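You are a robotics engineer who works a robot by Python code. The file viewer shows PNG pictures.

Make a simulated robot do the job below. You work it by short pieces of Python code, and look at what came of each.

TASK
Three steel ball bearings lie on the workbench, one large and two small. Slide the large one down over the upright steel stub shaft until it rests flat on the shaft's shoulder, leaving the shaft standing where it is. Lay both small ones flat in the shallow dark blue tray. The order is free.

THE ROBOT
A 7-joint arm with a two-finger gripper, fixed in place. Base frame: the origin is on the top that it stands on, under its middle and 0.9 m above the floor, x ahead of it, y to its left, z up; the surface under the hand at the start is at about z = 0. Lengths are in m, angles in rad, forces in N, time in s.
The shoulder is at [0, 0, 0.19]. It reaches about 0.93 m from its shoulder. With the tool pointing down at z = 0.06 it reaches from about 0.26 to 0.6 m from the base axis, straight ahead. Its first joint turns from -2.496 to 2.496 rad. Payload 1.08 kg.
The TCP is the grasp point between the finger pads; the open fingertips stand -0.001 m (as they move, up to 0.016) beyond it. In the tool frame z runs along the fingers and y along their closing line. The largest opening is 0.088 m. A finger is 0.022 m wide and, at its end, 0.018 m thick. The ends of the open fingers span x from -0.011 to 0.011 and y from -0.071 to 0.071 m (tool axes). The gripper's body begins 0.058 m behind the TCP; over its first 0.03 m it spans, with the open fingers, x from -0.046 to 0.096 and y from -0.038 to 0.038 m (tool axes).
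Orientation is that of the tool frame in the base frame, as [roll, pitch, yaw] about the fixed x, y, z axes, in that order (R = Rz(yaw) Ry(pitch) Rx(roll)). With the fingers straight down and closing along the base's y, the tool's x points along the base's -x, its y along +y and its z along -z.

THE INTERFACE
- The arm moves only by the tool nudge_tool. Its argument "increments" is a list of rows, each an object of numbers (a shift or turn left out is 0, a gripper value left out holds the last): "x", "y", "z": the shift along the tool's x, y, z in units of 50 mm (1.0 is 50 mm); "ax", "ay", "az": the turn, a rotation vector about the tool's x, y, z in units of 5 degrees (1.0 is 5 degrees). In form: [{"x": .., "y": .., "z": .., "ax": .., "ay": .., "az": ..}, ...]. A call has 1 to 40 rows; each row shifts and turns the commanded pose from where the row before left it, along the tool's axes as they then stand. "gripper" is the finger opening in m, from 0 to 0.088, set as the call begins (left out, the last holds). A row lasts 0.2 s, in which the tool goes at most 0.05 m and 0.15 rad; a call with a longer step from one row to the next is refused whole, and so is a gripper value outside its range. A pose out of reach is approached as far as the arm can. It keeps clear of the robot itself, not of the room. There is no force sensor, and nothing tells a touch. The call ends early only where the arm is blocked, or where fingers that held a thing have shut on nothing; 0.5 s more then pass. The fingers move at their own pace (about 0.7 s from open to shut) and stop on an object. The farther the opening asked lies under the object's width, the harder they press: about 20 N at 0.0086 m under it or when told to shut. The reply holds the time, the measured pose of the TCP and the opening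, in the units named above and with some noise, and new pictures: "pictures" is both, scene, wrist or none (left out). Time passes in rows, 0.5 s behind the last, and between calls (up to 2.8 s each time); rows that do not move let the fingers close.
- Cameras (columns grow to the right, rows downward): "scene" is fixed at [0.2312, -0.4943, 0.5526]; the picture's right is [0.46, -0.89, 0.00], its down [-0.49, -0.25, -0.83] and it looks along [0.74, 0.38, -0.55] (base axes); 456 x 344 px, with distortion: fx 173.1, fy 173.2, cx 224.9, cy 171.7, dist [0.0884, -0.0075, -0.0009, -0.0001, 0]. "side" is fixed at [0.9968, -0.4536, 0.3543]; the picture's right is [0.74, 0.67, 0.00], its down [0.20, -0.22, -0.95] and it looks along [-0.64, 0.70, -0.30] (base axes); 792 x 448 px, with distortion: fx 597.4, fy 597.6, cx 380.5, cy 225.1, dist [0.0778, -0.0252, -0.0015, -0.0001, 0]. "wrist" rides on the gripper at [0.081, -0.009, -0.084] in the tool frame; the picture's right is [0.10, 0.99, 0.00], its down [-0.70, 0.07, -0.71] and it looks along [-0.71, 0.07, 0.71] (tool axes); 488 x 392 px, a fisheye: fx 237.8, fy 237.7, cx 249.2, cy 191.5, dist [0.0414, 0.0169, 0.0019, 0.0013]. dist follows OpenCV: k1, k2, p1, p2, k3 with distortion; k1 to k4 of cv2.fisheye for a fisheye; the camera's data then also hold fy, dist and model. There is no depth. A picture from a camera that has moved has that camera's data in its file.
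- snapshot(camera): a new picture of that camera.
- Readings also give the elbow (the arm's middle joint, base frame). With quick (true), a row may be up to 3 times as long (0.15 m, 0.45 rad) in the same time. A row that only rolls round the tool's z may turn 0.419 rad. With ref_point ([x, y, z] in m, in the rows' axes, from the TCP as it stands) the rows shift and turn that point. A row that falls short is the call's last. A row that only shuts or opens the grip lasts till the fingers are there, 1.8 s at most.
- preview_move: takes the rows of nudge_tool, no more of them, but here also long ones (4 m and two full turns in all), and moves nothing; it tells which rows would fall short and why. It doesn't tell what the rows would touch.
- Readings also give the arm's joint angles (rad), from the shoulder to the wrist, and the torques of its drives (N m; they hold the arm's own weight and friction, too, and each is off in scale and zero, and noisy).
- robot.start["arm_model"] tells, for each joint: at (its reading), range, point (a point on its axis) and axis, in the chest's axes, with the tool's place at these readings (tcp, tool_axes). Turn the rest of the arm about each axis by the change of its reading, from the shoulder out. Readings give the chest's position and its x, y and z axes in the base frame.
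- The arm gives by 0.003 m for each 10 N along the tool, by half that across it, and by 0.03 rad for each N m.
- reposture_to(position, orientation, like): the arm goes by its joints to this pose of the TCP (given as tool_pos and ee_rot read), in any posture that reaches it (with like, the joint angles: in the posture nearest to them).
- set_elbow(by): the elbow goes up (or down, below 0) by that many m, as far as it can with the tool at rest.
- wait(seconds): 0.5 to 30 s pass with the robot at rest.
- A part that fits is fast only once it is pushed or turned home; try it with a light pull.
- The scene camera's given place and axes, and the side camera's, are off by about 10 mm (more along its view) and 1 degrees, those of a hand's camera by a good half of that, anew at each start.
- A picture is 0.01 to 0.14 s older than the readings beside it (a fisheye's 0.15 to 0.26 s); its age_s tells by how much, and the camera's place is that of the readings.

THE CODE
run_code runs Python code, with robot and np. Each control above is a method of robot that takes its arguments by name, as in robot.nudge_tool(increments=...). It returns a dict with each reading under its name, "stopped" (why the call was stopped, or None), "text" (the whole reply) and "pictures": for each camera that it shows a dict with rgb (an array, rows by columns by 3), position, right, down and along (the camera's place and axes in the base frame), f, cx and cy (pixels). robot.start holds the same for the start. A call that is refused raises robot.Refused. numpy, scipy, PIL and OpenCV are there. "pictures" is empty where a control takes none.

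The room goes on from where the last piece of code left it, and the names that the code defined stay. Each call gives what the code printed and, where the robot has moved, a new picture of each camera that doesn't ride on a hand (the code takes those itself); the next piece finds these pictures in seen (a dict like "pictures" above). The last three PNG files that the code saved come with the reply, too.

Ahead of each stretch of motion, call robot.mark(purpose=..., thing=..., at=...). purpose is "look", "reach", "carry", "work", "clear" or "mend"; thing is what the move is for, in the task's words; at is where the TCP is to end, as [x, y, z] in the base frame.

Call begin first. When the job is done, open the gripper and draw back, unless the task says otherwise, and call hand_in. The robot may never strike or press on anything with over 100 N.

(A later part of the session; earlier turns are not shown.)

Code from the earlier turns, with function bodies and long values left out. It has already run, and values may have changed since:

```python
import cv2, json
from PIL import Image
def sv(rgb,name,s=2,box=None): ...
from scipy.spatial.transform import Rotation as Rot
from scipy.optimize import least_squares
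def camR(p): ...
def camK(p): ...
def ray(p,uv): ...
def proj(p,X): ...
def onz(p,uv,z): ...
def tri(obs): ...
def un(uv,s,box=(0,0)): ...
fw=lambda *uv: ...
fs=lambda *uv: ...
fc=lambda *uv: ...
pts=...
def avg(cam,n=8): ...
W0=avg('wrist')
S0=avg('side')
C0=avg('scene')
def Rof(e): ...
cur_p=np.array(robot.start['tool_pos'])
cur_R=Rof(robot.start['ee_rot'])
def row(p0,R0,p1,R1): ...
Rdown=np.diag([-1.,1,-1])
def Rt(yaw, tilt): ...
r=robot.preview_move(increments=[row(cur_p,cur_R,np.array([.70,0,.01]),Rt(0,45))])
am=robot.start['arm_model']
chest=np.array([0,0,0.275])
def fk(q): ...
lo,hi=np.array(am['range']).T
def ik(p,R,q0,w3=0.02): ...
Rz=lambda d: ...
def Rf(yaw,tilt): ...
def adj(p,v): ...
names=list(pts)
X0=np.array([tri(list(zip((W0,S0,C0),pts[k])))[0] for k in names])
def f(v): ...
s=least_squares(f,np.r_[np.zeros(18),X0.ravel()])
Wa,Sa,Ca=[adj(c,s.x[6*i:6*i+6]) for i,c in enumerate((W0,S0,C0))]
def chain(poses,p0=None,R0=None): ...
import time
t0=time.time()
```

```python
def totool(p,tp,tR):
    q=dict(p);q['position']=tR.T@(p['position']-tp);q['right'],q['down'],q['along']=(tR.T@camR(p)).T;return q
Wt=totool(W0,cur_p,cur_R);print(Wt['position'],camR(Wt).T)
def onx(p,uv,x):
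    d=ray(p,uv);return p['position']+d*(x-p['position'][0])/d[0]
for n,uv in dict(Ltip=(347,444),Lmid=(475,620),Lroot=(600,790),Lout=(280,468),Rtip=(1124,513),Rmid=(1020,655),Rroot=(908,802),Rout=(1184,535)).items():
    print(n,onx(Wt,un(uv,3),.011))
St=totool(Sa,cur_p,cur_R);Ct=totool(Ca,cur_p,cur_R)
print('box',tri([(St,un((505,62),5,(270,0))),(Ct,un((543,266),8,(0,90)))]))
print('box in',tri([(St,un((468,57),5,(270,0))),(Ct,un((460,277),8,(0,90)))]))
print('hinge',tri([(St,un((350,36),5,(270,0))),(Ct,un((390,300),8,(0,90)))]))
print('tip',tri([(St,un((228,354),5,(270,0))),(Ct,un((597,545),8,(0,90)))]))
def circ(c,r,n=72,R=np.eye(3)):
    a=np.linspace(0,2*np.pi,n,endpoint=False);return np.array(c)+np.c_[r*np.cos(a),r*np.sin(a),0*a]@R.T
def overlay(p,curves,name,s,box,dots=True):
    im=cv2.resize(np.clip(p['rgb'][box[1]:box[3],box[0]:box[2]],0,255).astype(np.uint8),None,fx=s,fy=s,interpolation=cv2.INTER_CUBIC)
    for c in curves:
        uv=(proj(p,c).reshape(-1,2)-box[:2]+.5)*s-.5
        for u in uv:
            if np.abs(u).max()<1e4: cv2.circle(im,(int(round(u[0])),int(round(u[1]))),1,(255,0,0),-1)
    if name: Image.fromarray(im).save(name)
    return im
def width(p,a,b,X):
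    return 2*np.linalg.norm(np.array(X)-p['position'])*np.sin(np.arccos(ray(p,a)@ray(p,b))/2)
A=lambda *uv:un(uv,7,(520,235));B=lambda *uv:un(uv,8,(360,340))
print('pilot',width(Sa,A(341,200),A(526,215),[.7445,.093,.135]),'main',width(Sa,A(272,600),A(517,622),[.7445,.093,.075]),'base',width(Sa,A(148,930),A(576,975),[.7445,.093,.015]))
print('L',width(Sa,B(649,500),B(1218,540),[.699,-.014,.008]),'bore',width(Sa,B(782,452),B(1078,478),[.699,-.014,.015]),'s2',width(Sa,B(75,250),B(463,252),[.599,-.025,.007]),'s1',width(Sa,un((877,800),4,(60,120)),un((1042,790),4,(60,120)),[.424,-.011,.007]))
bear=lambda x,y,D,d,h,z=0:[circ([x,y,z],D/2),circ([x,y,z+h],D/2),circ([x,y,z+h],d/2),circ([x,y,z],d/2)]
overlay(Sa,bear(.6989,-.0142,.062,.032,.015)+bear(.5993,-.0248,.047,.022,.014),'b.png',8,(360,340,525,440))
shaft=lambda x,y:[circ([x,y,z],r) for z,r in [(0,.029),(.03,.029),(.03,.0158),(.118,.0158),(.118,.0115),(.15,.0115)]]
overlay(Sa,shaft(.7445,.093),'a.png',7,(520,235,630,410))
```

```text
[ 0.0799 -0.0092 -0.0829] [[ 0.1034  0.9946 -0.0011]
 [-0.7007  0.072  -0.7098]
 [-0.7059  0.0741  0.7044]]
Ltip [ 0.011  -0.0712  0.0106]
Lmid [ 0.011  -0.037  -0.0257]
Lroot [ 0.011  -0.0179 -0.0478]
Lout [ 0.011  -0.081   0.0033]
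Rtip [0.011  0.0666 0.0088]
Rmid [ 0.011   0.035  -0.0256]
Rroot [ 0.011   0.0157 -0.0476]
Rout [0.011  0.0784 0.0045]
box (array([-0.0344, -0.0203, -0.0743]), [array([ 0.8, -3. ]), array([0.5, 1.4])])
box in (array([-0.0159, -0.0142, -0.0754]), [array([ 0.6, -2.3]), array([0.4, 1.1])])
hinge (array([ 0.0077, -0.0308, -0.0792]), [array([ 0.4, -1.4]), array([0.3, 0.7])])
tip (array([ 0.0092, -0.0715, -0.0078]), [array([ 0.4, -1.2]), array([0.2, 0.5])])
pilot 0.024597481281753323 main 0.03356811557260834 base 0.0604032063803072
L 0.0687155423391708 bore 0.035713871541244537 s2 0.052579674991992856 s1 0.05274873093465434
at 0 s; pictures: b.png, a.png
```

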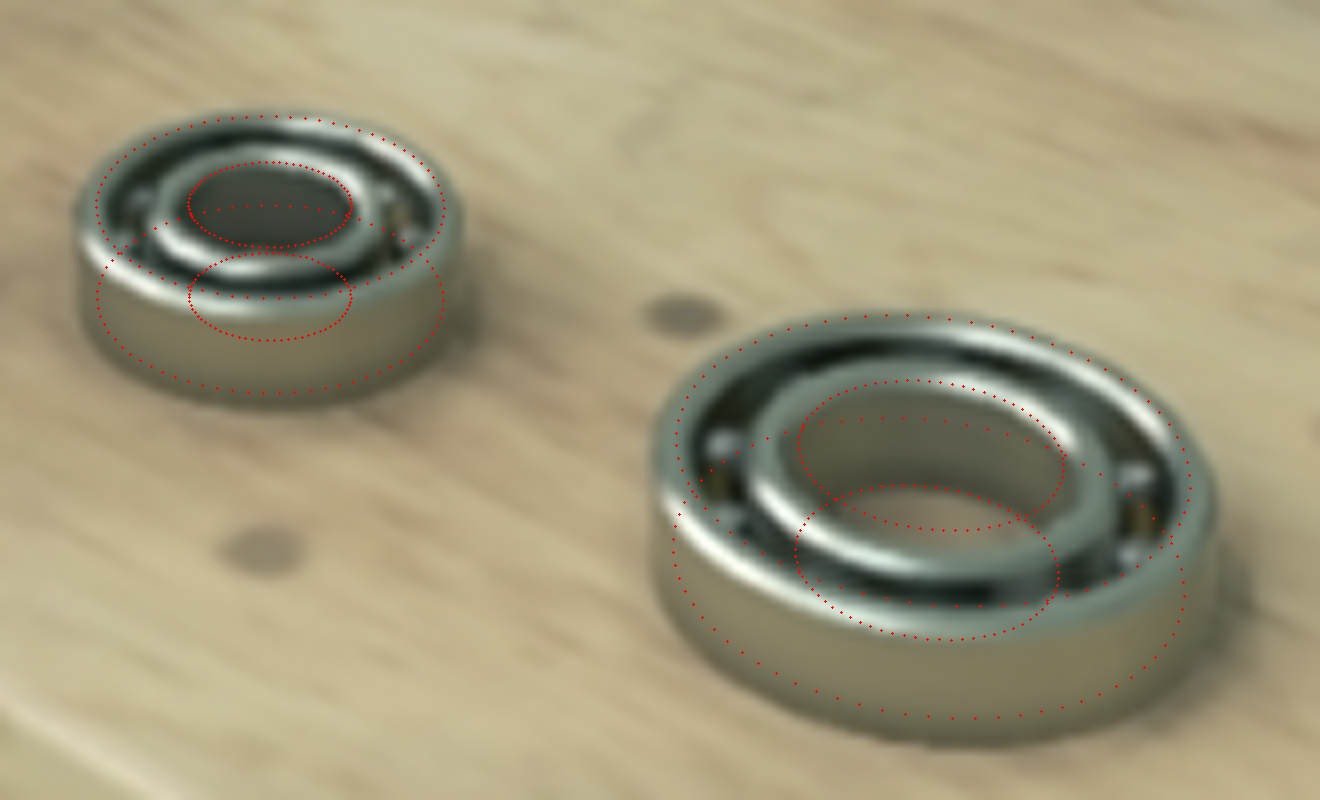

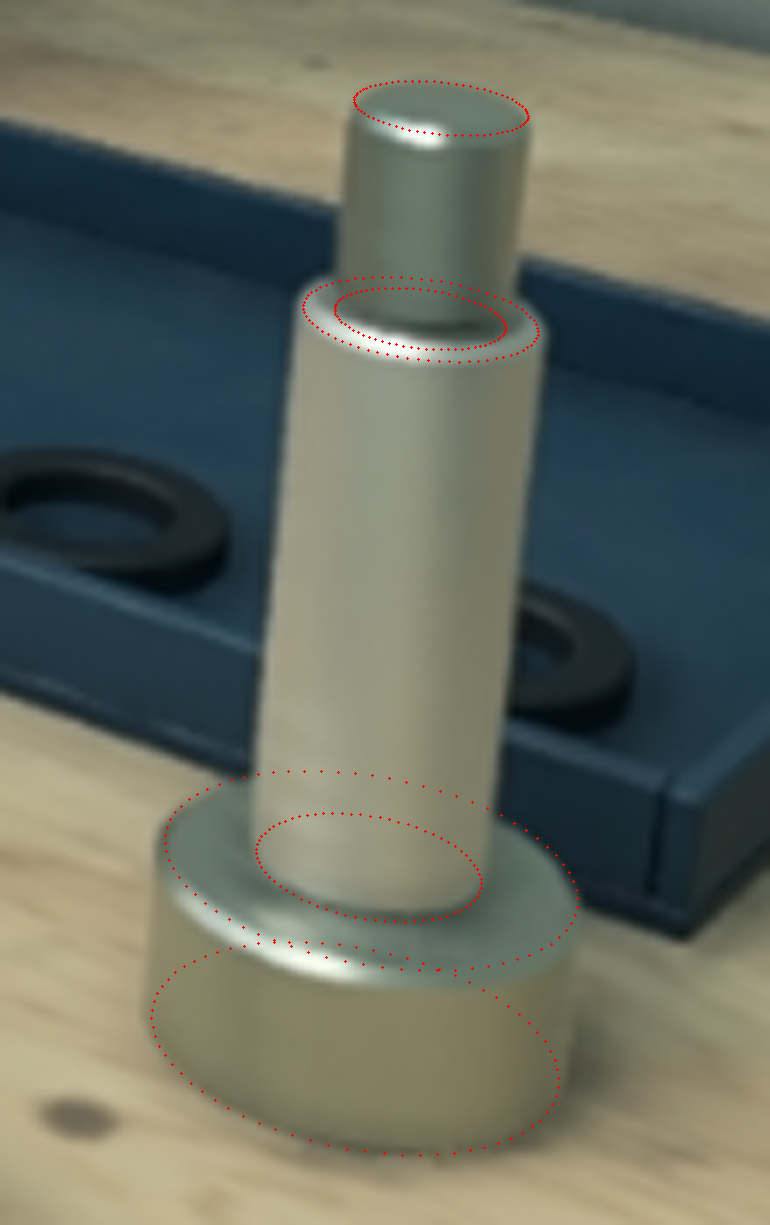

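```python
from scipy.interpolate import CubicSpline, PchipInterpolator
from scipy.spatial.transform import Slerp
def ortho(M):
    u,_,vt=np.linalg.svd(M);return u@vt
cmd_p=np.array(am['tcp'])+chest;cmd_R=ortho(np.array(am['tool_axes']).T)
Mp=cmd_R.T@(W0['position']-cmd_p);MR=cmd_R.T@camR(W0);print(Mp)
def toolpose(w):
    R=camR(w)@MR.T;return w['position']-R@Mp,R
def plan(way,v=0.04,w=0.135,blend=0.04,minrows=1):
    # way: [(p,R)...]; corners rounded, eased in and out
    P=[cmd_p]+[np.array(p,float) for p,_ in way];Rs=Rot.from_matrix([cmd_R]+[R for _,R in way])
    L=np.array([max(np.linalg.norm(P[i+1]-P[i])/v,(Rs[i].inv()*Rs[i+1]).magnitude()/w,1e-6) for i in range(len(P)-1)])
    T=np.r_[0,np.cumsum(L)];sl=Slerp(T,Rs);P=np.array(P)
    def pos(t):
        for i in range(1,len(P)-1):
            b=min(blend/v,L[i-1]/2,L[i]/2)
            if abs(t-T[i])<b:
                u=(t-T[i]+b)/(2*b);a=P[i]+(P[i-1]-P[i])*b/L[i-1];c=P[i]+(P[i+1]-P[i])*b/L[i]
                return (1-u)**2*a+2*u*(1-u)*P[i]+u*u*c
        return np.array([np.interp(t,T,P[:,k]) for k in range(3)])
    n=minrows
    while True:
        sp=np.minimum(1,np.minimum((np.arange(n)+1)/2.5,(n-np.arange(n))/3.))
        if sp.sum()>=T[-1]:break
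        n+=1
    ts=np.minimum(np.cumsum(sp)/sp.sum()*T[-1],T[-1])
    return [(pos(t),sl(t).as_matrix()) for t in ts]
def prev(poses): return robot.preview_move(increments=chain(poses,cmd_p,cmd_R))['text']
log=[]
def run(poses,grip=None,check=True):
    global cmd_p,cmd_R
    rows=chain(poses,cmd_p,cmd_R)
    if check:
        t=robot.preview_move(increments=rows)['text']
        if 'every row' not in t: print('NOT MOVED',t);return None
    r=robot.nudge_tool(increments=rows,**({} if grip is None else {'gripper':grip}))
    cmd_p,cmd_R=np.array(poses[-1][0],float),poses[-1][1];log.append(r)
    print(len(rows),'rows; stopped:',r['stopped']);print('\n'.join(l for l in r['text'].split('\n') if 'chest' not in l));print('cmd',cmd_p)
    return r
views=[dict(w=W0,s=S0,c=C0,g=.088)]
def look(n=6):
    v=dict(w=avg('wrist',n),s=avg('side',4),c=avg('scene',4),g=log[-1]['gripper_width']);views.append(v)
    p,R=toolpose(v['w']);print('view',len(views)-1,'tool',p,'err mm',(p-cmd_p)*1e3,'rot err deg',np.degrees(Rot.from_matrix(R@cmd_R.T).as_rotvec()),'sd',v['w']['sd'],v['w']['psd'])
    return v
tgt=[.424,-.011,.075]
robot.mark(purpose='reach',thing='small bearing',at=tgt)
run(plan([(tgt,Rt(75,0))]),grip=.06)
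v=look();sv(v['w']['rgb'],'w.png',3);sv(v['s']['rgb'],'a.png',4,(200,130,420,350))
```

```text
[ 0.081  -0.0086 -0.0835]
12 rows; stopped: None
t: 2.8
tool_pos: [0.4232, -0.0114, 0.0726]
ee_rot: [3.137, -0.001, -1.83]
gripper_width: 0.0617
joint angles: [-0.143, 0.3, 0.208, 0.414, -0.461, 0.199, -1.112]
joint torques: [-0.82, -8.27, -1.36, -0.75, -0.11, -0.02, 0.07]
elbow: [0.333, -0.0296, 0.4457]
joints allow a turn about the tool's z of: [4.712, -1.92]
cmd [ 0.424 -0.011  0.075]
view 1 tool [ 0.423  -0.0107  0.0728] err mm [-0.9953  0.2772 -2.2316] rot err deg [0.0087 0.363  0.2732] sd 5.096443583004181 [0. 0. 0.]
at 3 s; pictures: scene, side, w.png, a.png
```

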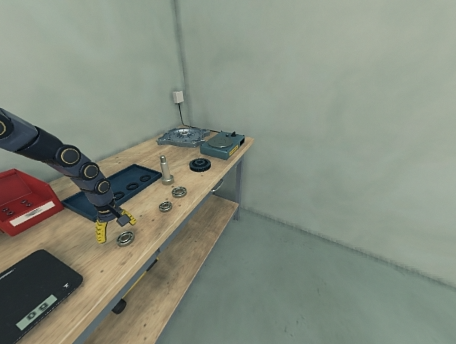

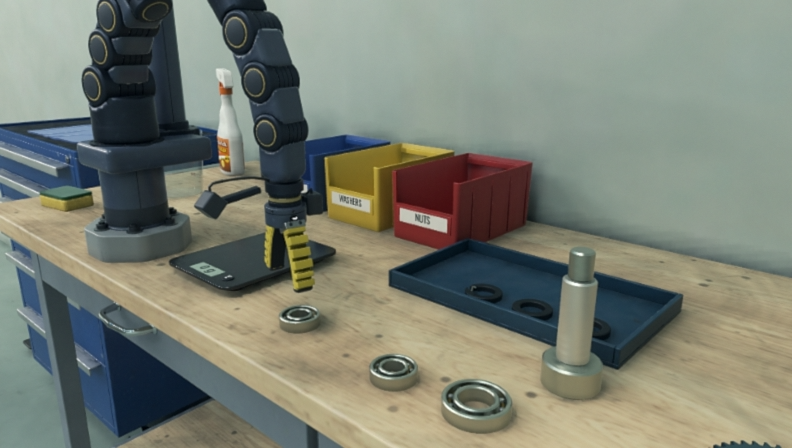

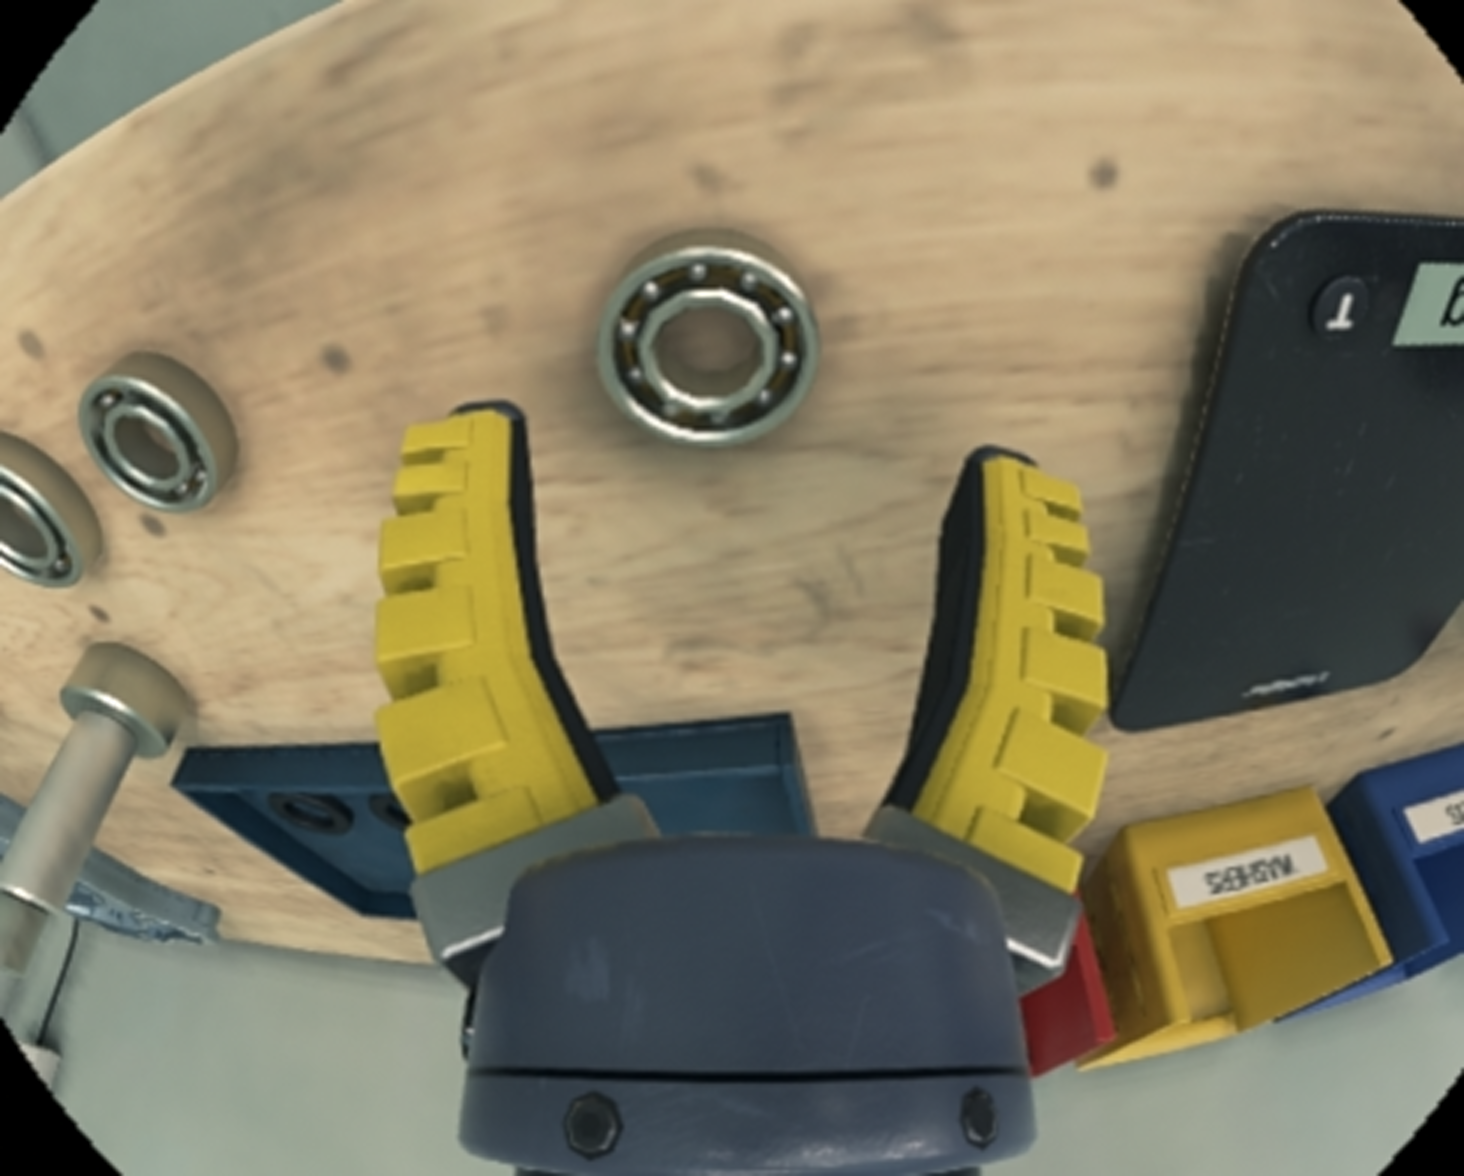

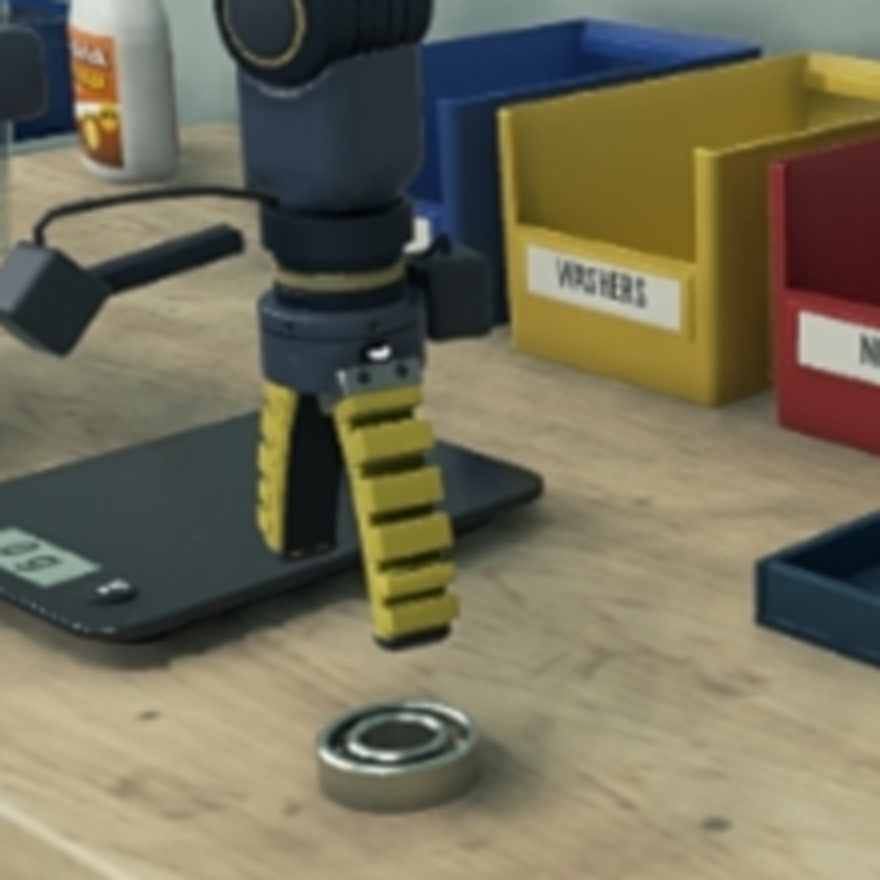

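```python
# manual points for a first hand-eye fit
f3=lambda *uv:un(uv,3)
obs={k:{0:a,'S':b,'C':c} for k,(a,b,c) in pts.items()}
for k,uv in dict(s1=(709,346),s2=(150,443),k1=None,k2=(335,358),k3=(152,525),k4=(31,344),k5=(99,613),trayA=(781,722),trayB=(173,781)).items():
    if uv and k!='trayA': obs[k][1]=f3(*uv)
obs['k6']={1:f3(1103,174),'S':un((404,577),4,(60,120))}
del obs['k6']
cal=dict(m=np.zeros(6),S=s.x[6:12].copy(),C=s.x[12:18].copy(),v={})
def wcam(w,m,dv=None):
    tp,tR=toolpose(w)
    if dv is not None: tp=tp+dv[:3];tR=Rot.from_rotvec(dv[3:]).as_matrix()@tR
    q=dict(w);q['position']=tp+tR@(Mp+m[:3]);q['right'],q['down'],q['along']=(tR@Rot.from_rotvec(m[3:]).as_matrix()@MR).T;return q
def cam(k,c=None):
    c=c or cal
    if k=='S':return adj(S0,c['S'])
    if k=='C':return adj(C0,c['C'])
    return wcam(views[k]['w'],c['m'],c['v'].get(k))
for k in ['s1','s2','k1','k2','k3','k4','k5','trayA','trayB']:
    X=s.x[18:].reshape(-1,3)[names.index(k)];print(k,(proj(cam(1),X)+.5)*3-.5)
GX=np.arange(.25,.95,.001);GY=np.arange(-.13,.2,.001)
GP=np.stack(list(np.meshgrid(GX,GY))+[np.zeros((len(GY),len(GX)))],-1)
def rect(p):
    uv=proj(p,GP.reshape(-1,3)).reshape(len(GY),len(GX),2).astype(np.float32)
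    return cv2.remap(p['rgb'].astype(np.float32),uv[...,0],uv[...,1],cv2.INTER_CUBIC),uv
sv(np.clip(np.vstack([rect(cam(k))[0] for k in (0,1,'S')]),0,255),'a.png',1.5)
```

```text
s1 [743.7655 377.7228]
s2 [153.3717 459.9717]
k1 [448.7858 535.4636]
k2 [348.4386 373.3883]
k3 [152.3523 535.0183]
k4 [ 29.089  349.1827]
k5 [ 94.907  621.3771]
trayA [804.6327 782.7778]
trayB [168.8058 793.2729]
at 3 s; pictures: a.png
```

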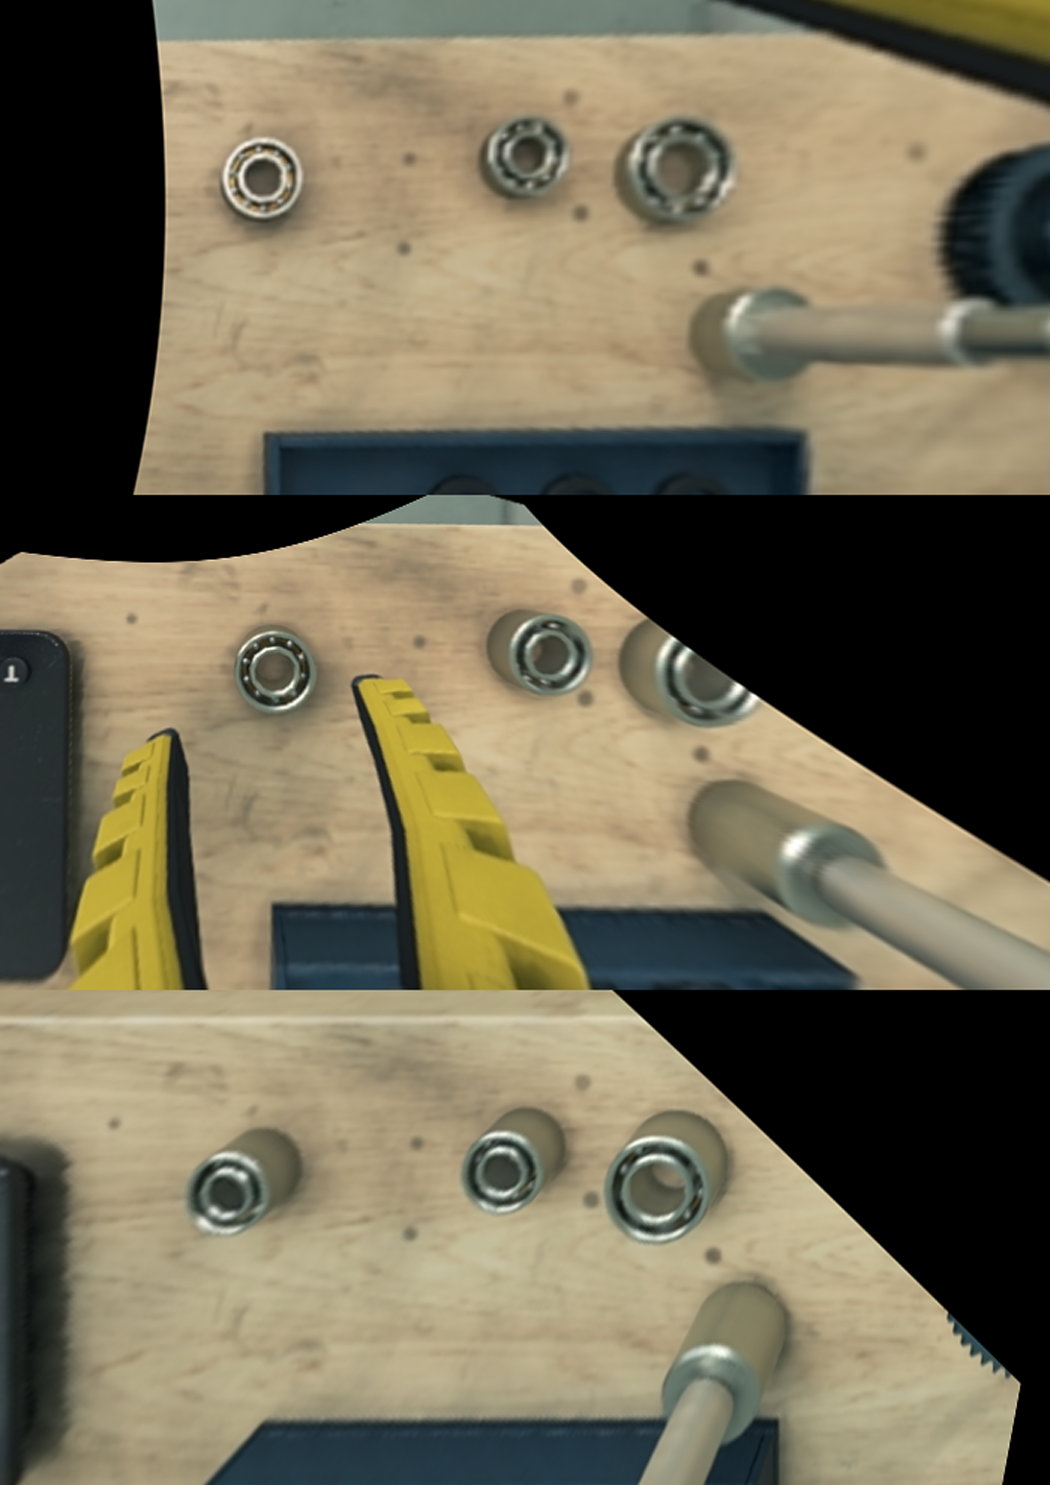

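```python
g2w=lambda u,v_:np.array([.25+((u+.5)/1.5-.5)*.001,-.13+((v_%495+.5)/1.5-.5)*.001,0])
obs['k6']={1:proj(cam(1),g2w(131,618)),'S':proj(cam('S'),g2w(114,1123))}
obs['k7']={0:proj(cam(0),g2w(251,125)),1:proj(cam(1),g2w(262,608)),'S':proj(cam('S'),g2w(251,1110))}
pairs=[]  # (cam a, uv a, cam b, uv b) on the bench plane
def BA(sp=.0005,sr=.0015,verbose=True):
    global cal,XX
    ks=list(obs);nv=len(views);X0=np.array([tri([(cam(c),uv) for c,uv in obs[k].items()])[0] for k in ks])
    def unp(v): return dict(m=v[:6],S=v[6:12],C=v[12:18],v={i:v[19+6*i:25+6*i] for i in range(nv)},z=v[18])
    keys=sorted({c for k in ks for c in obs[k]}|{q[0] for q in pairs}|{q[2] for q in pairs},key=str)
    idx={c:[i for i,k in enumerate(ks) if c in obs[k]] for c in keys};uvs={c:np.array([obs[ks[i]][c] for i in idx[c]]) for c in keys}
    def f(v):
        c=unp(v);X=v[19+6*nv:].reshape(-1,3);cs={k:cam(k,c) for k in keys};r=[]
        for k in keys:
            if idx[k]: r.append(((proj(cs[k],X[idx[k]])-uvs[k])/.5).ravel())
        for a,ua,b,ub in pairs:
            M=(onz(cs[a],ua,c['z'])+onz(cs[b],ub,c['z']))/2
            r.append(((proj(cs[a],M)-ua)/.4).ravel());r.append(((proj(cs[b],M)-ub)/.4).ravel())
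        r=np.concatenate(r);r=np.sign(r)*np.sqrt(2*(np.sqrt(1+r*r)-1))
        return np.concatenate([r,v[:19]/np.r_[[.005]*3,[.008]*3,[.01]*3,[.015]*3,[.01]*3,[.015]*3,.001],v[19:19+6*nv]/np.tile([sp]*3+[sr]*3,nv),[(X[i,2]-c['z'])/.0002 for i,k in enumerate(ks) if k[0]=='k']])
    v0=np.concatenate([cal['m'],cal['S'],cal['C'],[cal.get('z',0)]]+[cal['v'].get(i,np.zeros(6)) for i in range(nv)]+[X0.ravel()])
    s=least_squares(f,v0,x_scale=.001,max_nfev=25);cal=unp(s.x);XX=dict(zip(ks,s.x[19+6*nv:].reshape(-1,3)))
    sd=np.sqrt(np.diag(np.linalg.pinv(s.jac.T@s.jac)))
    if verbose:
        print('cost',s.cost,len(s.fun));print('m',cal['m'],'sd',sd[:6]);print('S',cal['S'],'z',cal['z']);[print(i,x) for i,x in cal['v'].items()]
        print({k:XX[k] for k in ('s1','s2','L','top','trayA','trayC')})
BA()
def valid(p,im,uv,objs):
    h,w=p['rgb'].shape[:2];r,g,b=im[...,0],im[...,1],im[...,2]
    ok=(uv[...,0]>3)&(uv[...,0]<w-4)&(uv[...,1]>3)&(uv[...,1]<h-4)&(r>70)&(r>b*1.08)&(b>.5*r)&(GP[...,1]>-.1)&(GP[...,1]<.14)&(GP[...,0]>.3)&(GP[...,0]<.86)
    m=np.zeros((h,w),np.uint8)
    for x,y,r_,z in objs:
        u=proj(p,np.vstack([circ([x,y,zz],r_) for zz in np.linspace(0,z,4)]))
        if np.abs(u).max()<3000: cv2.fillConvexPoly(m,cv2.convexHull(u.astype(np.int32)),1)
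    ok&=cv2.remap(m,uv[...,0],uv[...,1],cv2.INTER_NEAREST)==0
    return cv2.erode(ok.astype(np.uint8),np.ones((7,7)))>0
def hp(im,ok):
    g=np.log(np.maximum(im.mean(2),1));o=ok.astype(np.float32);G=lambda a,s_:cv2.GaussianBlur(a*o,(0,0),s_)/np.maximum(cv2.GaussianBlur(o,(0,0),s_),1e-3)
    return ((G(g,1.2)-G(g,5))*o).astype(np.float32)
def match(a,b,H=14,Sr=4):
    objs=[(*XX['s1'][:2],.03,.016),(*XX['s2'][:2],.03,.016),(*XX['L'][:2],.038,.016),(*XX['top'][:2],.034,.031),(*XX['top'][:2],.019,.152)]
    D=[]
    for k in (a,b):
        p=cam(k);im,uv=rect(p);ok=valid(p,im,uv,objs);D.append((p,hp(im,ok),ok))
    ua=[];ub=[];ds=[]
    for i in range(H+Sr,len(GY)-H-Sr,12):
        for j in range(H+Sr,len(GX)-H-Sr,12):
            if not(D[0][2][i-H:i+H+1,j-H:j+H+1].all() and D[1][2][i-H:i+H+1,j-H:j+H+1].all()):continue
            c=cv2.matchTemplate(D[1][1][i-H-Sr:i+H+Sr+1,j-H-Sr:j+H+Sr+1],D[0][1][i-H:i+H+1,j-H:j+H+1],cv2.TM_CCOEFF_NORMED)
            y,x=np.unravel_index(c.argmax(),c.shape)
            if c.max()<.8 or min(x,y)==0 or max(x,y)==2*Sr:continue
            g=np.array([c[y,x+1]-c[y,x-1],c[y+1,x]-c[y-1,x]])/2;xy=(c[y+1,x+1]+c[y-1,x-1]-c[y+1,x-1]-c[y-1,x+1])/4
            Hs=np.array([[c[y,x+1]+c[y,x-1]-2*c[y,x],xy],[xy,c[y+1,x]+c[y-1,x]-2*c[y,x]]])
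            if np.linalg.eigvalsh(-Hs)[0]<.035:continue
            d=np.array([x-Sr,y-Sr])-np.linalg.solve(Hs,g);ds.append(d)
            ua.append(proj(D[0][0],GP[i,j]));ub.append(proj(D[1][0],GP[i,j]+np.r_[d,0]*.001))
    if len(ds)>2: print(a,b,len(ds),np.mean(ds,0),np.std(ds,0));return [(a,np.array(ua),b,np.array(ub))]
    return []
pairs=match(0,1)+match(0,'S')+match(1,'S')
BA()
def tp_(k):
    p,R=toolpose(views[k]['w']);dv=cal['v'].get(k,np.zeros(6));return p+dv[:3],Rot.from_rotvec(dv[3:]).as_matrix()@R
Wt=totool(cam(1),*tp_(1))
for n,uv in dict(Ltip0=(347,444),Rtip0=(1124,513),Lroot0=(600,790),Rroot0=(908,802),Ltip=(517,404),Rtip=(982,448),Lk=(535,660),Rk=(963,695),Lr=(606,800),Rr=(905,810)).items():
    print(n,onx(Wt,un(uv,3),.011))
overlay(cam(1),bear(*XX['s1'][:2],.052,.025,.015),'a.png',8,(190,65,290,160));
```

```text
cost 30.9209689957993 140
m [-0.0051  0.0041 -0.0066  0.0018 -0.0031  0.0042] sd [0.0015 0.0016 0.0019 0.0038 0.0038 0.0058]
S [-0.0082  0.0054 -0.0036  0.0042  0.0049  0.0167] z -0.00017499842432573318
0 [ 0.0001 -0.      0.0001 -0.0006  0.0001  0.0018]
1 [-0.0001  0.     -0.      0.0003  0.0004 -0.002 ]
{'s1': array([ 0.4294, -0.0094,  0.0103]), 's2': array([ 0.6038, -0.0216,  0.0127]), 'L': array([ 0.7037, -0.0108,  0.0151]), 'top': array([0.7484, 0.0965, 0.1501]), 'trayA': array([0.4313, 0.1593, 0.0243]), 'trayC': array([0.7723, 0.3562, 0.0268])}
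0 1 84 [-0.1564  0.2686] [1.0024 1.694 ]
0 S 143 [-0.1207 -1.1622] [1.346  1.2429]
1 S 96 [ 0.1835 -0.5416] [0.4658 0.6563]
cost 93.37511299733866 1432
m [-0.0066  0.0018 -0.0075 -0.0035 -0.0038  0.0032] sd [0.001  0.0011 0.0013 0.0014 0.0014 0.0056]
S [-0.0054  0.0021  0.0009  0.0002  0.0044  0.0102] z -0.00028246419053143146
0 [ 0.     -0.      0.0001 -0.0005  0.0014  0.01  ]
1 [-0.0001  0.      0.      0.0015  0.0002 -0.0102]
{'s1': array([ 0.4315, -0.0081,  0.0111]), 's2': array([ 0.6066, -0.0207,  0.0124]), 'L': array([ 0.7065, -0.009 ,  0.0142]), 'top': array([0.7526, 0.0987, 0.1504]), 'trayA': array([0.4346, 0.1597, 0.0246]), 'trayC': array([0.7777, 0.3631, 0.0239])}
Ltip0 [ 0.011  -0.064  -0.0052]
Rtip0 [ 0.011   0.0618 -0.008 ]
Lroot0 [ 0.011  -0.0151 -0.059 ]
Rroot0 [ 0.011   0.0157 -0.059 ]
Ltip [ 0.011  -0.0387  0.0076]
Rtip [0.011  0.0394 0.0057]
Lk [ 0.011  -0.0244 -0.0437]
Rk [ 0.011   0.0243 -0.0453]
Lr [ 0.011  -0.0144 -0.06  ]
Rr [ 0.011   0.0152 -0.0599]
at 3 s; pictures: a.png
```

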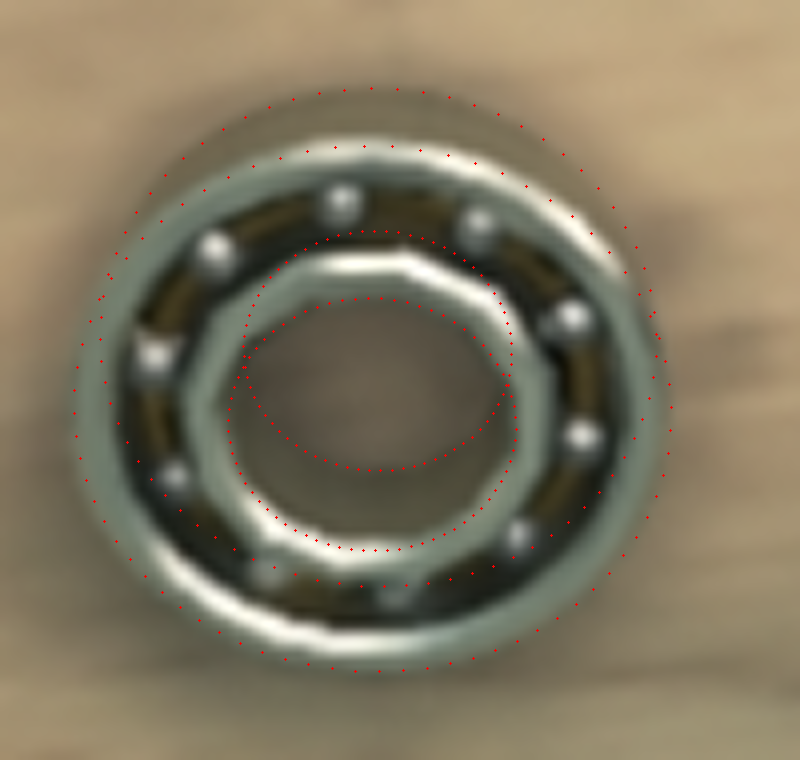

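```python
sym=[(f3(347,444),f3(1124,513)),(f3(600,790),f3(908,802)),(f3(593,1124),f3(980,1118)),(f3(415,912),f3(1080,931)),(f3(245,497),f3(1215,574))]
import inspect
def symres(m):
    q=dict(W0);q['position']=Mp+m[:3];q['right'],q['down'],q['along']=(Rot.from_rotvec(m[3:]).as_matrix()@MR).T
    F=np.array([1,-1,1]);r=[]
    for (a,b),x in zip(sym,(.011,.012,.026,.013,.012)):
        d=onx(q,a,x)-onx(q,b,x)*F;r+=[d[1]/.0008,d[2]/.0008]
    return np.array(r)
print(symres(cal['m']))
def BA(sp=.0015,sr=.007,verbose=True):
    global cal,XX
    ks=list(obs);nv=len(views);X0=np.array([XX[k] if k in XX else tri([(cam(c),uv) for c,uv in obs[k].items()])[0] for k in ks])
    def unp(v): return dict(m=v[:6],S=v[6:12],C=v[12:18],v={i:v[19+6*i:25+6*i] for i in range(nv)},z=v[18])
    keys=sorted({c for k in ks for c in obs[k]}|{q[0] for q in pairs}|{q[2] for q in pairs},key=str)
    idx={c:[i for i,k in enumerate(ks) if c in obs[k]] for c in keys};uvs={c:np.array([obs[ks[i]][c] for i in idx[c]]) for c in keys}
    def f(v):
        c=unp(v);X=v[19+6*nv:].reshape(-1,3);cs={k:cam(k,c) for k in keys};r=[]
        for k in keys:
            if idx[k]: r.append(((proj(cs[k],X[idx[k]])-uvs[k])/.5).ravel())
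        for a,ua,b,ub in pairs:
            M=(onz(cs[a],ua,c['z'])+onz(cs[b],ub,c['z']))/2
            r.append(((proj(cs[a],M)-ua)/.4).ravel());r.append(((proj(cs[b],M)-ub)/.4).ravel())
        r.append(symres(c['m']))
        r=np.concatenate(r);r=np.sign(r)*np.sqrt(2*(np.sqrt(1+r*r)-1))
        return np.concatenate([r,v[:19]/np.r_[[.005]*3,[.008]*3,[.01]*3,[.015]*3,[.01]*3,[.015]*3,.0001],v[19:19+6*nv]/np.tile([sp]*3+[sr]*3,nv),[(X[i,2]-c['z'])/.0002 for i,k in enumerate(ks) if k[0]=='k']])
    v0=np.concatenate([cal['m'],cal['S'],cal['C'],[cal.get('z',0)]]+[cal['v'].get(i,np.zeros(6)) for i in range(nv)]+[X0.ravel()])
    s=least_squares(f,v0,x_scale=.001,max_nfev=20);cal=unp(s.x);XX=dict(zip(ks,s.x[19+6*nv:].reshape(-1,3)))
    sd=np.sqrt(np.diag(np.linalg.pinv(s.jac.T@s.jac)))
    if verbose:
        print('cost',s.cost,len(s.fun));print('m',cal['m'],'sd',sd[:6]);print('S',cal['S'],'z',cal['z']);[print(i,x) for i,x in cal['v'].items()]
        print({k:XX[k] for k in ('s1','s2','L','top','trayA','trayC')})
pairs=match(0,1)+match(0,'S')+match(1,'S')
BA();print(symres(cal['m']))
p,R=tp_(1)
tool=lambda p,R,P:p+np.array(P)@R.T
tips=[[x,y,z] for x in np.linspace(-.011,.011,8) for y in (-.039,.039) for z in (0,.012)]
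sc=dict(cam('S'));sc['rgb']=views[1]['s']['rgb']
overlay(sc,[tool(p,R,tips),tool(p,R,[Mp+cal['m'][:3]]),tool(p,R,[[0,0,z] for z in np.arange(-.15,.07,.005)])]+bear(*XX['s1'][:2],.052,.025,.015),'a.png',6,(180,170,340,340));
```

```text
[-2.6791  3.4813  0.3951 -0.0514  1.4831  0.1606  0.8151  0.382  -1.8777  2.4156]
0 1 109 [-0.1021 -0.2424] [0.1606 0.3388]
0 S 153 [ 0.4692 -0.5034] [0.1539 0.224 ]
1 S 94 [ 0.5619 -0.1826] [0.1863 0.1211]
cost 46.00841319659176 1574
m [-0.0067  0.0008 -0.0077 -0.0039 -0.0034 -0.0081] sd [0.0019 0.0005 0.0019 0.0028 0.0042 0.0029]
S [-0.0022  0.0059  0.0018 -0.0003  0.0042  0.0159] z -3.069331324361162e-06
0 [-0.0004 -0.001   0.0006  0.0041  0.0007  0.0071]
1 [ 0.0002  0.0009  0.0001  0.0016 -0.001  -0.0167]
{'s1': array([ 0.4318, -0.0075,  0.0118]), 's2': array([ 0.6072, -0.019 ,  0.0127]), 'L': array([ 0.707 , -0.0064,  0.0144]), 'top': array([0.7527, 0.1012, 0.1509]), 'trayA': array([0.434 , 0.1602, 0.0249]), 'trayC': array([0.7761, 0.3667, 0.024 ])}
[-1.5191  1.1686 -0.1828 -0.2549  0.4666  0.1642  0.5117  0.1727 -0.0475  0.1387]
at 3 s; pictures: a.png
```

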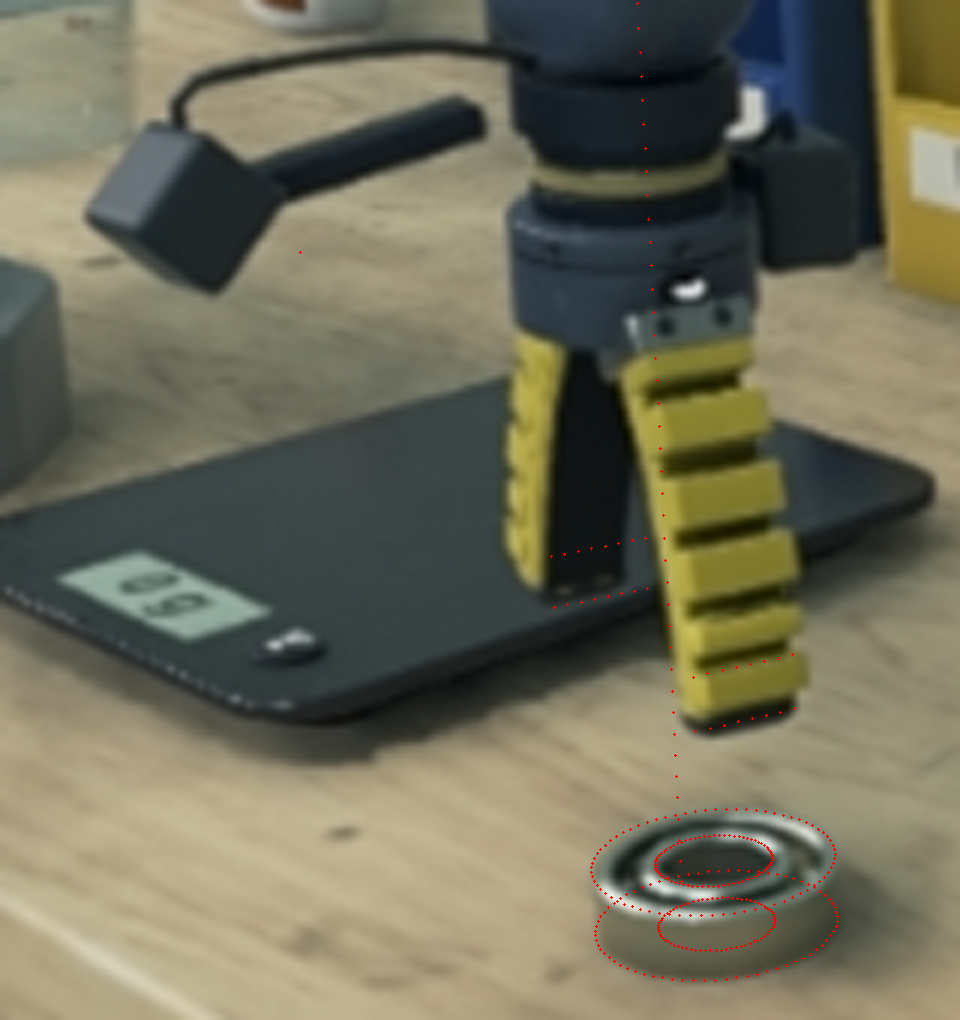

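```python
tgt=[.432,-.0098,.0205]
robot.mark(purpose='reach',thing='small bearing',at=tgt)
run(plan([(tgt,Rt(75,0))],v=.025))
v=look()
def grip(g,n=1): return run([(cmd_p,cmd_R)]*n,grip=g,check=False)
sv(v['w']['rgb'],'w.png',2.5);sv(v['s']['rgb'],'a.png',7,(240,230,360,345))
```

```text
5 rows; stopped: None
t: 4.3
tool_pos: [0.4317, -0.0099, 0.022]
ee_rot: [3.138, -0.001, -1.832]
gripper_width: 0.0617
joint angles: [-0.182, 0.356, 0.229, 0.389, -0.442, 0.175, -1.143]
joint torques: [-0.77, -8.39, -1.12, -0.75, -0.14, -0.02, 0.0]
elbow: [0.3499, -0.0225, 0.3985]
joints allow a turn about the tool's z of: [4.538, -1.92]
cmd [ 0.432  -0.0098  0.0205]
view 2 tool [ 0.432  -0.0095  0.0207] err mm [0.0315 0.2599 0.2201] rot err deg [-0.1111  0.2647  0.0713] sd 5.744368255776726 [0. 0. 0.]
at 4 s; pictures: scene, side, w.png, a.png
```

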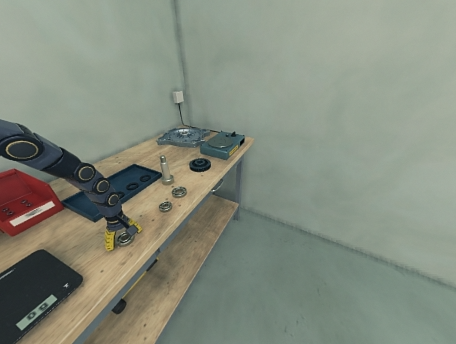

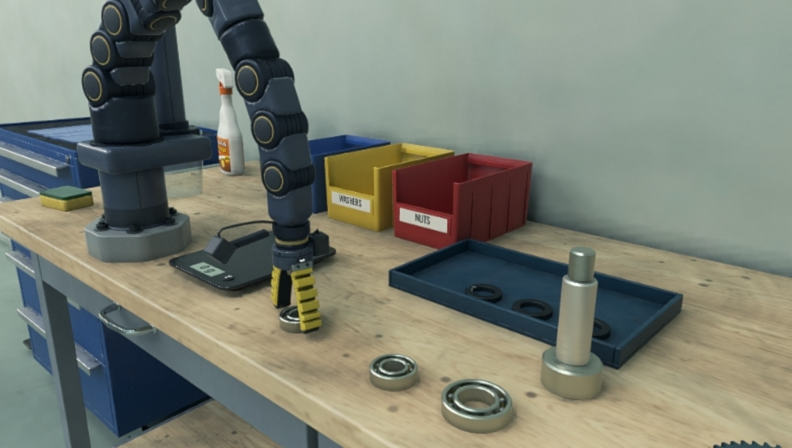

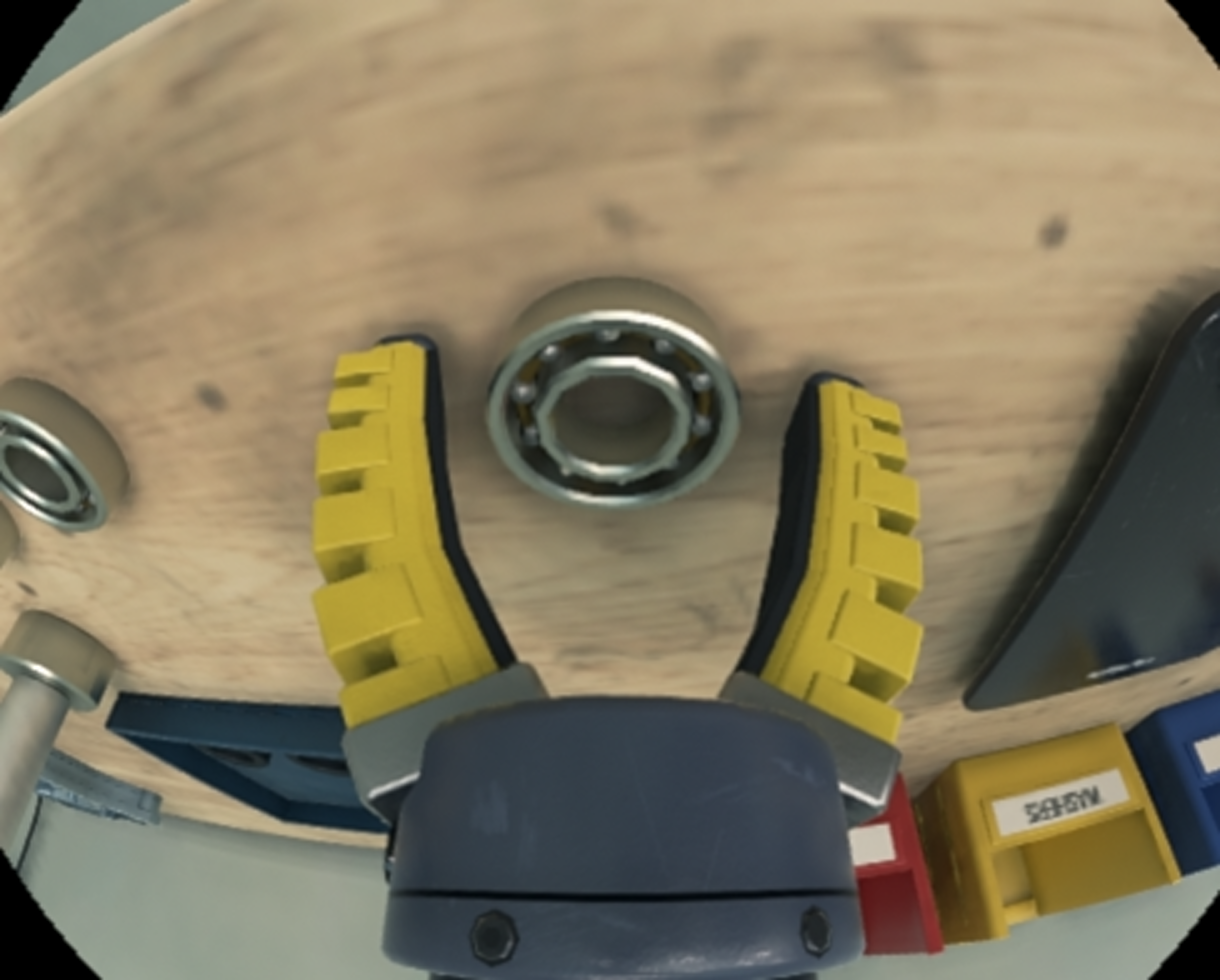

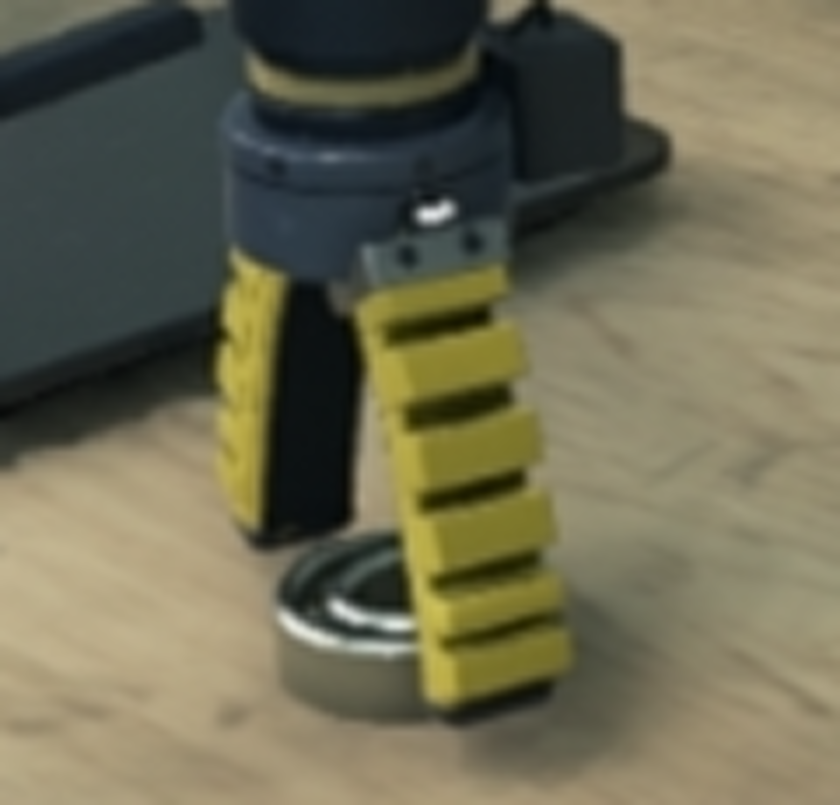

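```python
tgt=[.4322,-.0095,.018]
robot.mark(purpose='reach',thing='small bearing',at=tgt)
run(plan([(tgt,Rt(75,0))],v=.025))
grip(.025)
v=look()
sv(v['w']['rgb'],'w.png',2.5);sv(v['s']['rgb'],'a.png',7,(240,230,360,345))
for k in (0,):
    print([onz(cam(0),f3(*uv),.01) for uv in [(904,375),(877,469),(854,549)]], [onz(cam(0),f3(*uv),z) for uv,z in [((1153,203),0),((1190,235),.05),((1262,298),.11)]])
```

```text
1 rows; stopped: None
t: 4.8
tool_pos: [0.4318, -0.0106, 0.0192]
ee_rot: [3.138, -0.001, -1.834]
gripper_width: 0.0617
joint angles: [-0.183, 0.358, 0.229, 0.387, -0.442, 0.173, -1.145]
joint torques: [-0.99, -8.29, -1.28, -0.98, -0.05, 0.01, 0.02]
elbow: [0.3501, -0.0266, 0.3981]
joints allow a turn about the tool's z of: [4.538, -1.92]
cmd [ 0.4322 -0.0095  0.018 ]
1 rows; stopped: None
t: 5.6
tool_pos: [0.4311, -0.0099, 0.0197]
ee_rot: [3.138, -0.001, -1.832]
gripper_width: 0.0425
joint angles: [-0.183, 0.356, 0.229, 0.389, -0.442, 0.173, -1.147]
joint torques: [-1.04, -5.13, -0.71, 0.66, -0.08, -0.08, 0.05]
elbow: [0.3492, -0.0245, 0.3966]
joints allow a turn about the tool's z of: [4.538, -1.92]
cmd [ 0.4322 -0.0095  0.018 ]
view 3 tool [ 0.4314 -0.0112  0.0205] err mm [-0.8476 -1.6575  2.4881] rot err deg [-0.0624  0.2675  0.1248] sd 6.201474249356147 [0. 0. 0.]
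[array([0.5636, 0.2185, 0.01  ]), array([0.6384, 0.2183, 0.01  ]), array([0.7146, 0.2187, 0.01  ])] [array([0.4244, 0.3448, 0.    ]), array([0.4268, 0.3428, 0.05  ]), array([0.4334, 0.355 , 0.11  ])]
at 6 s; pictures: scene, side, w.png, a.png
```

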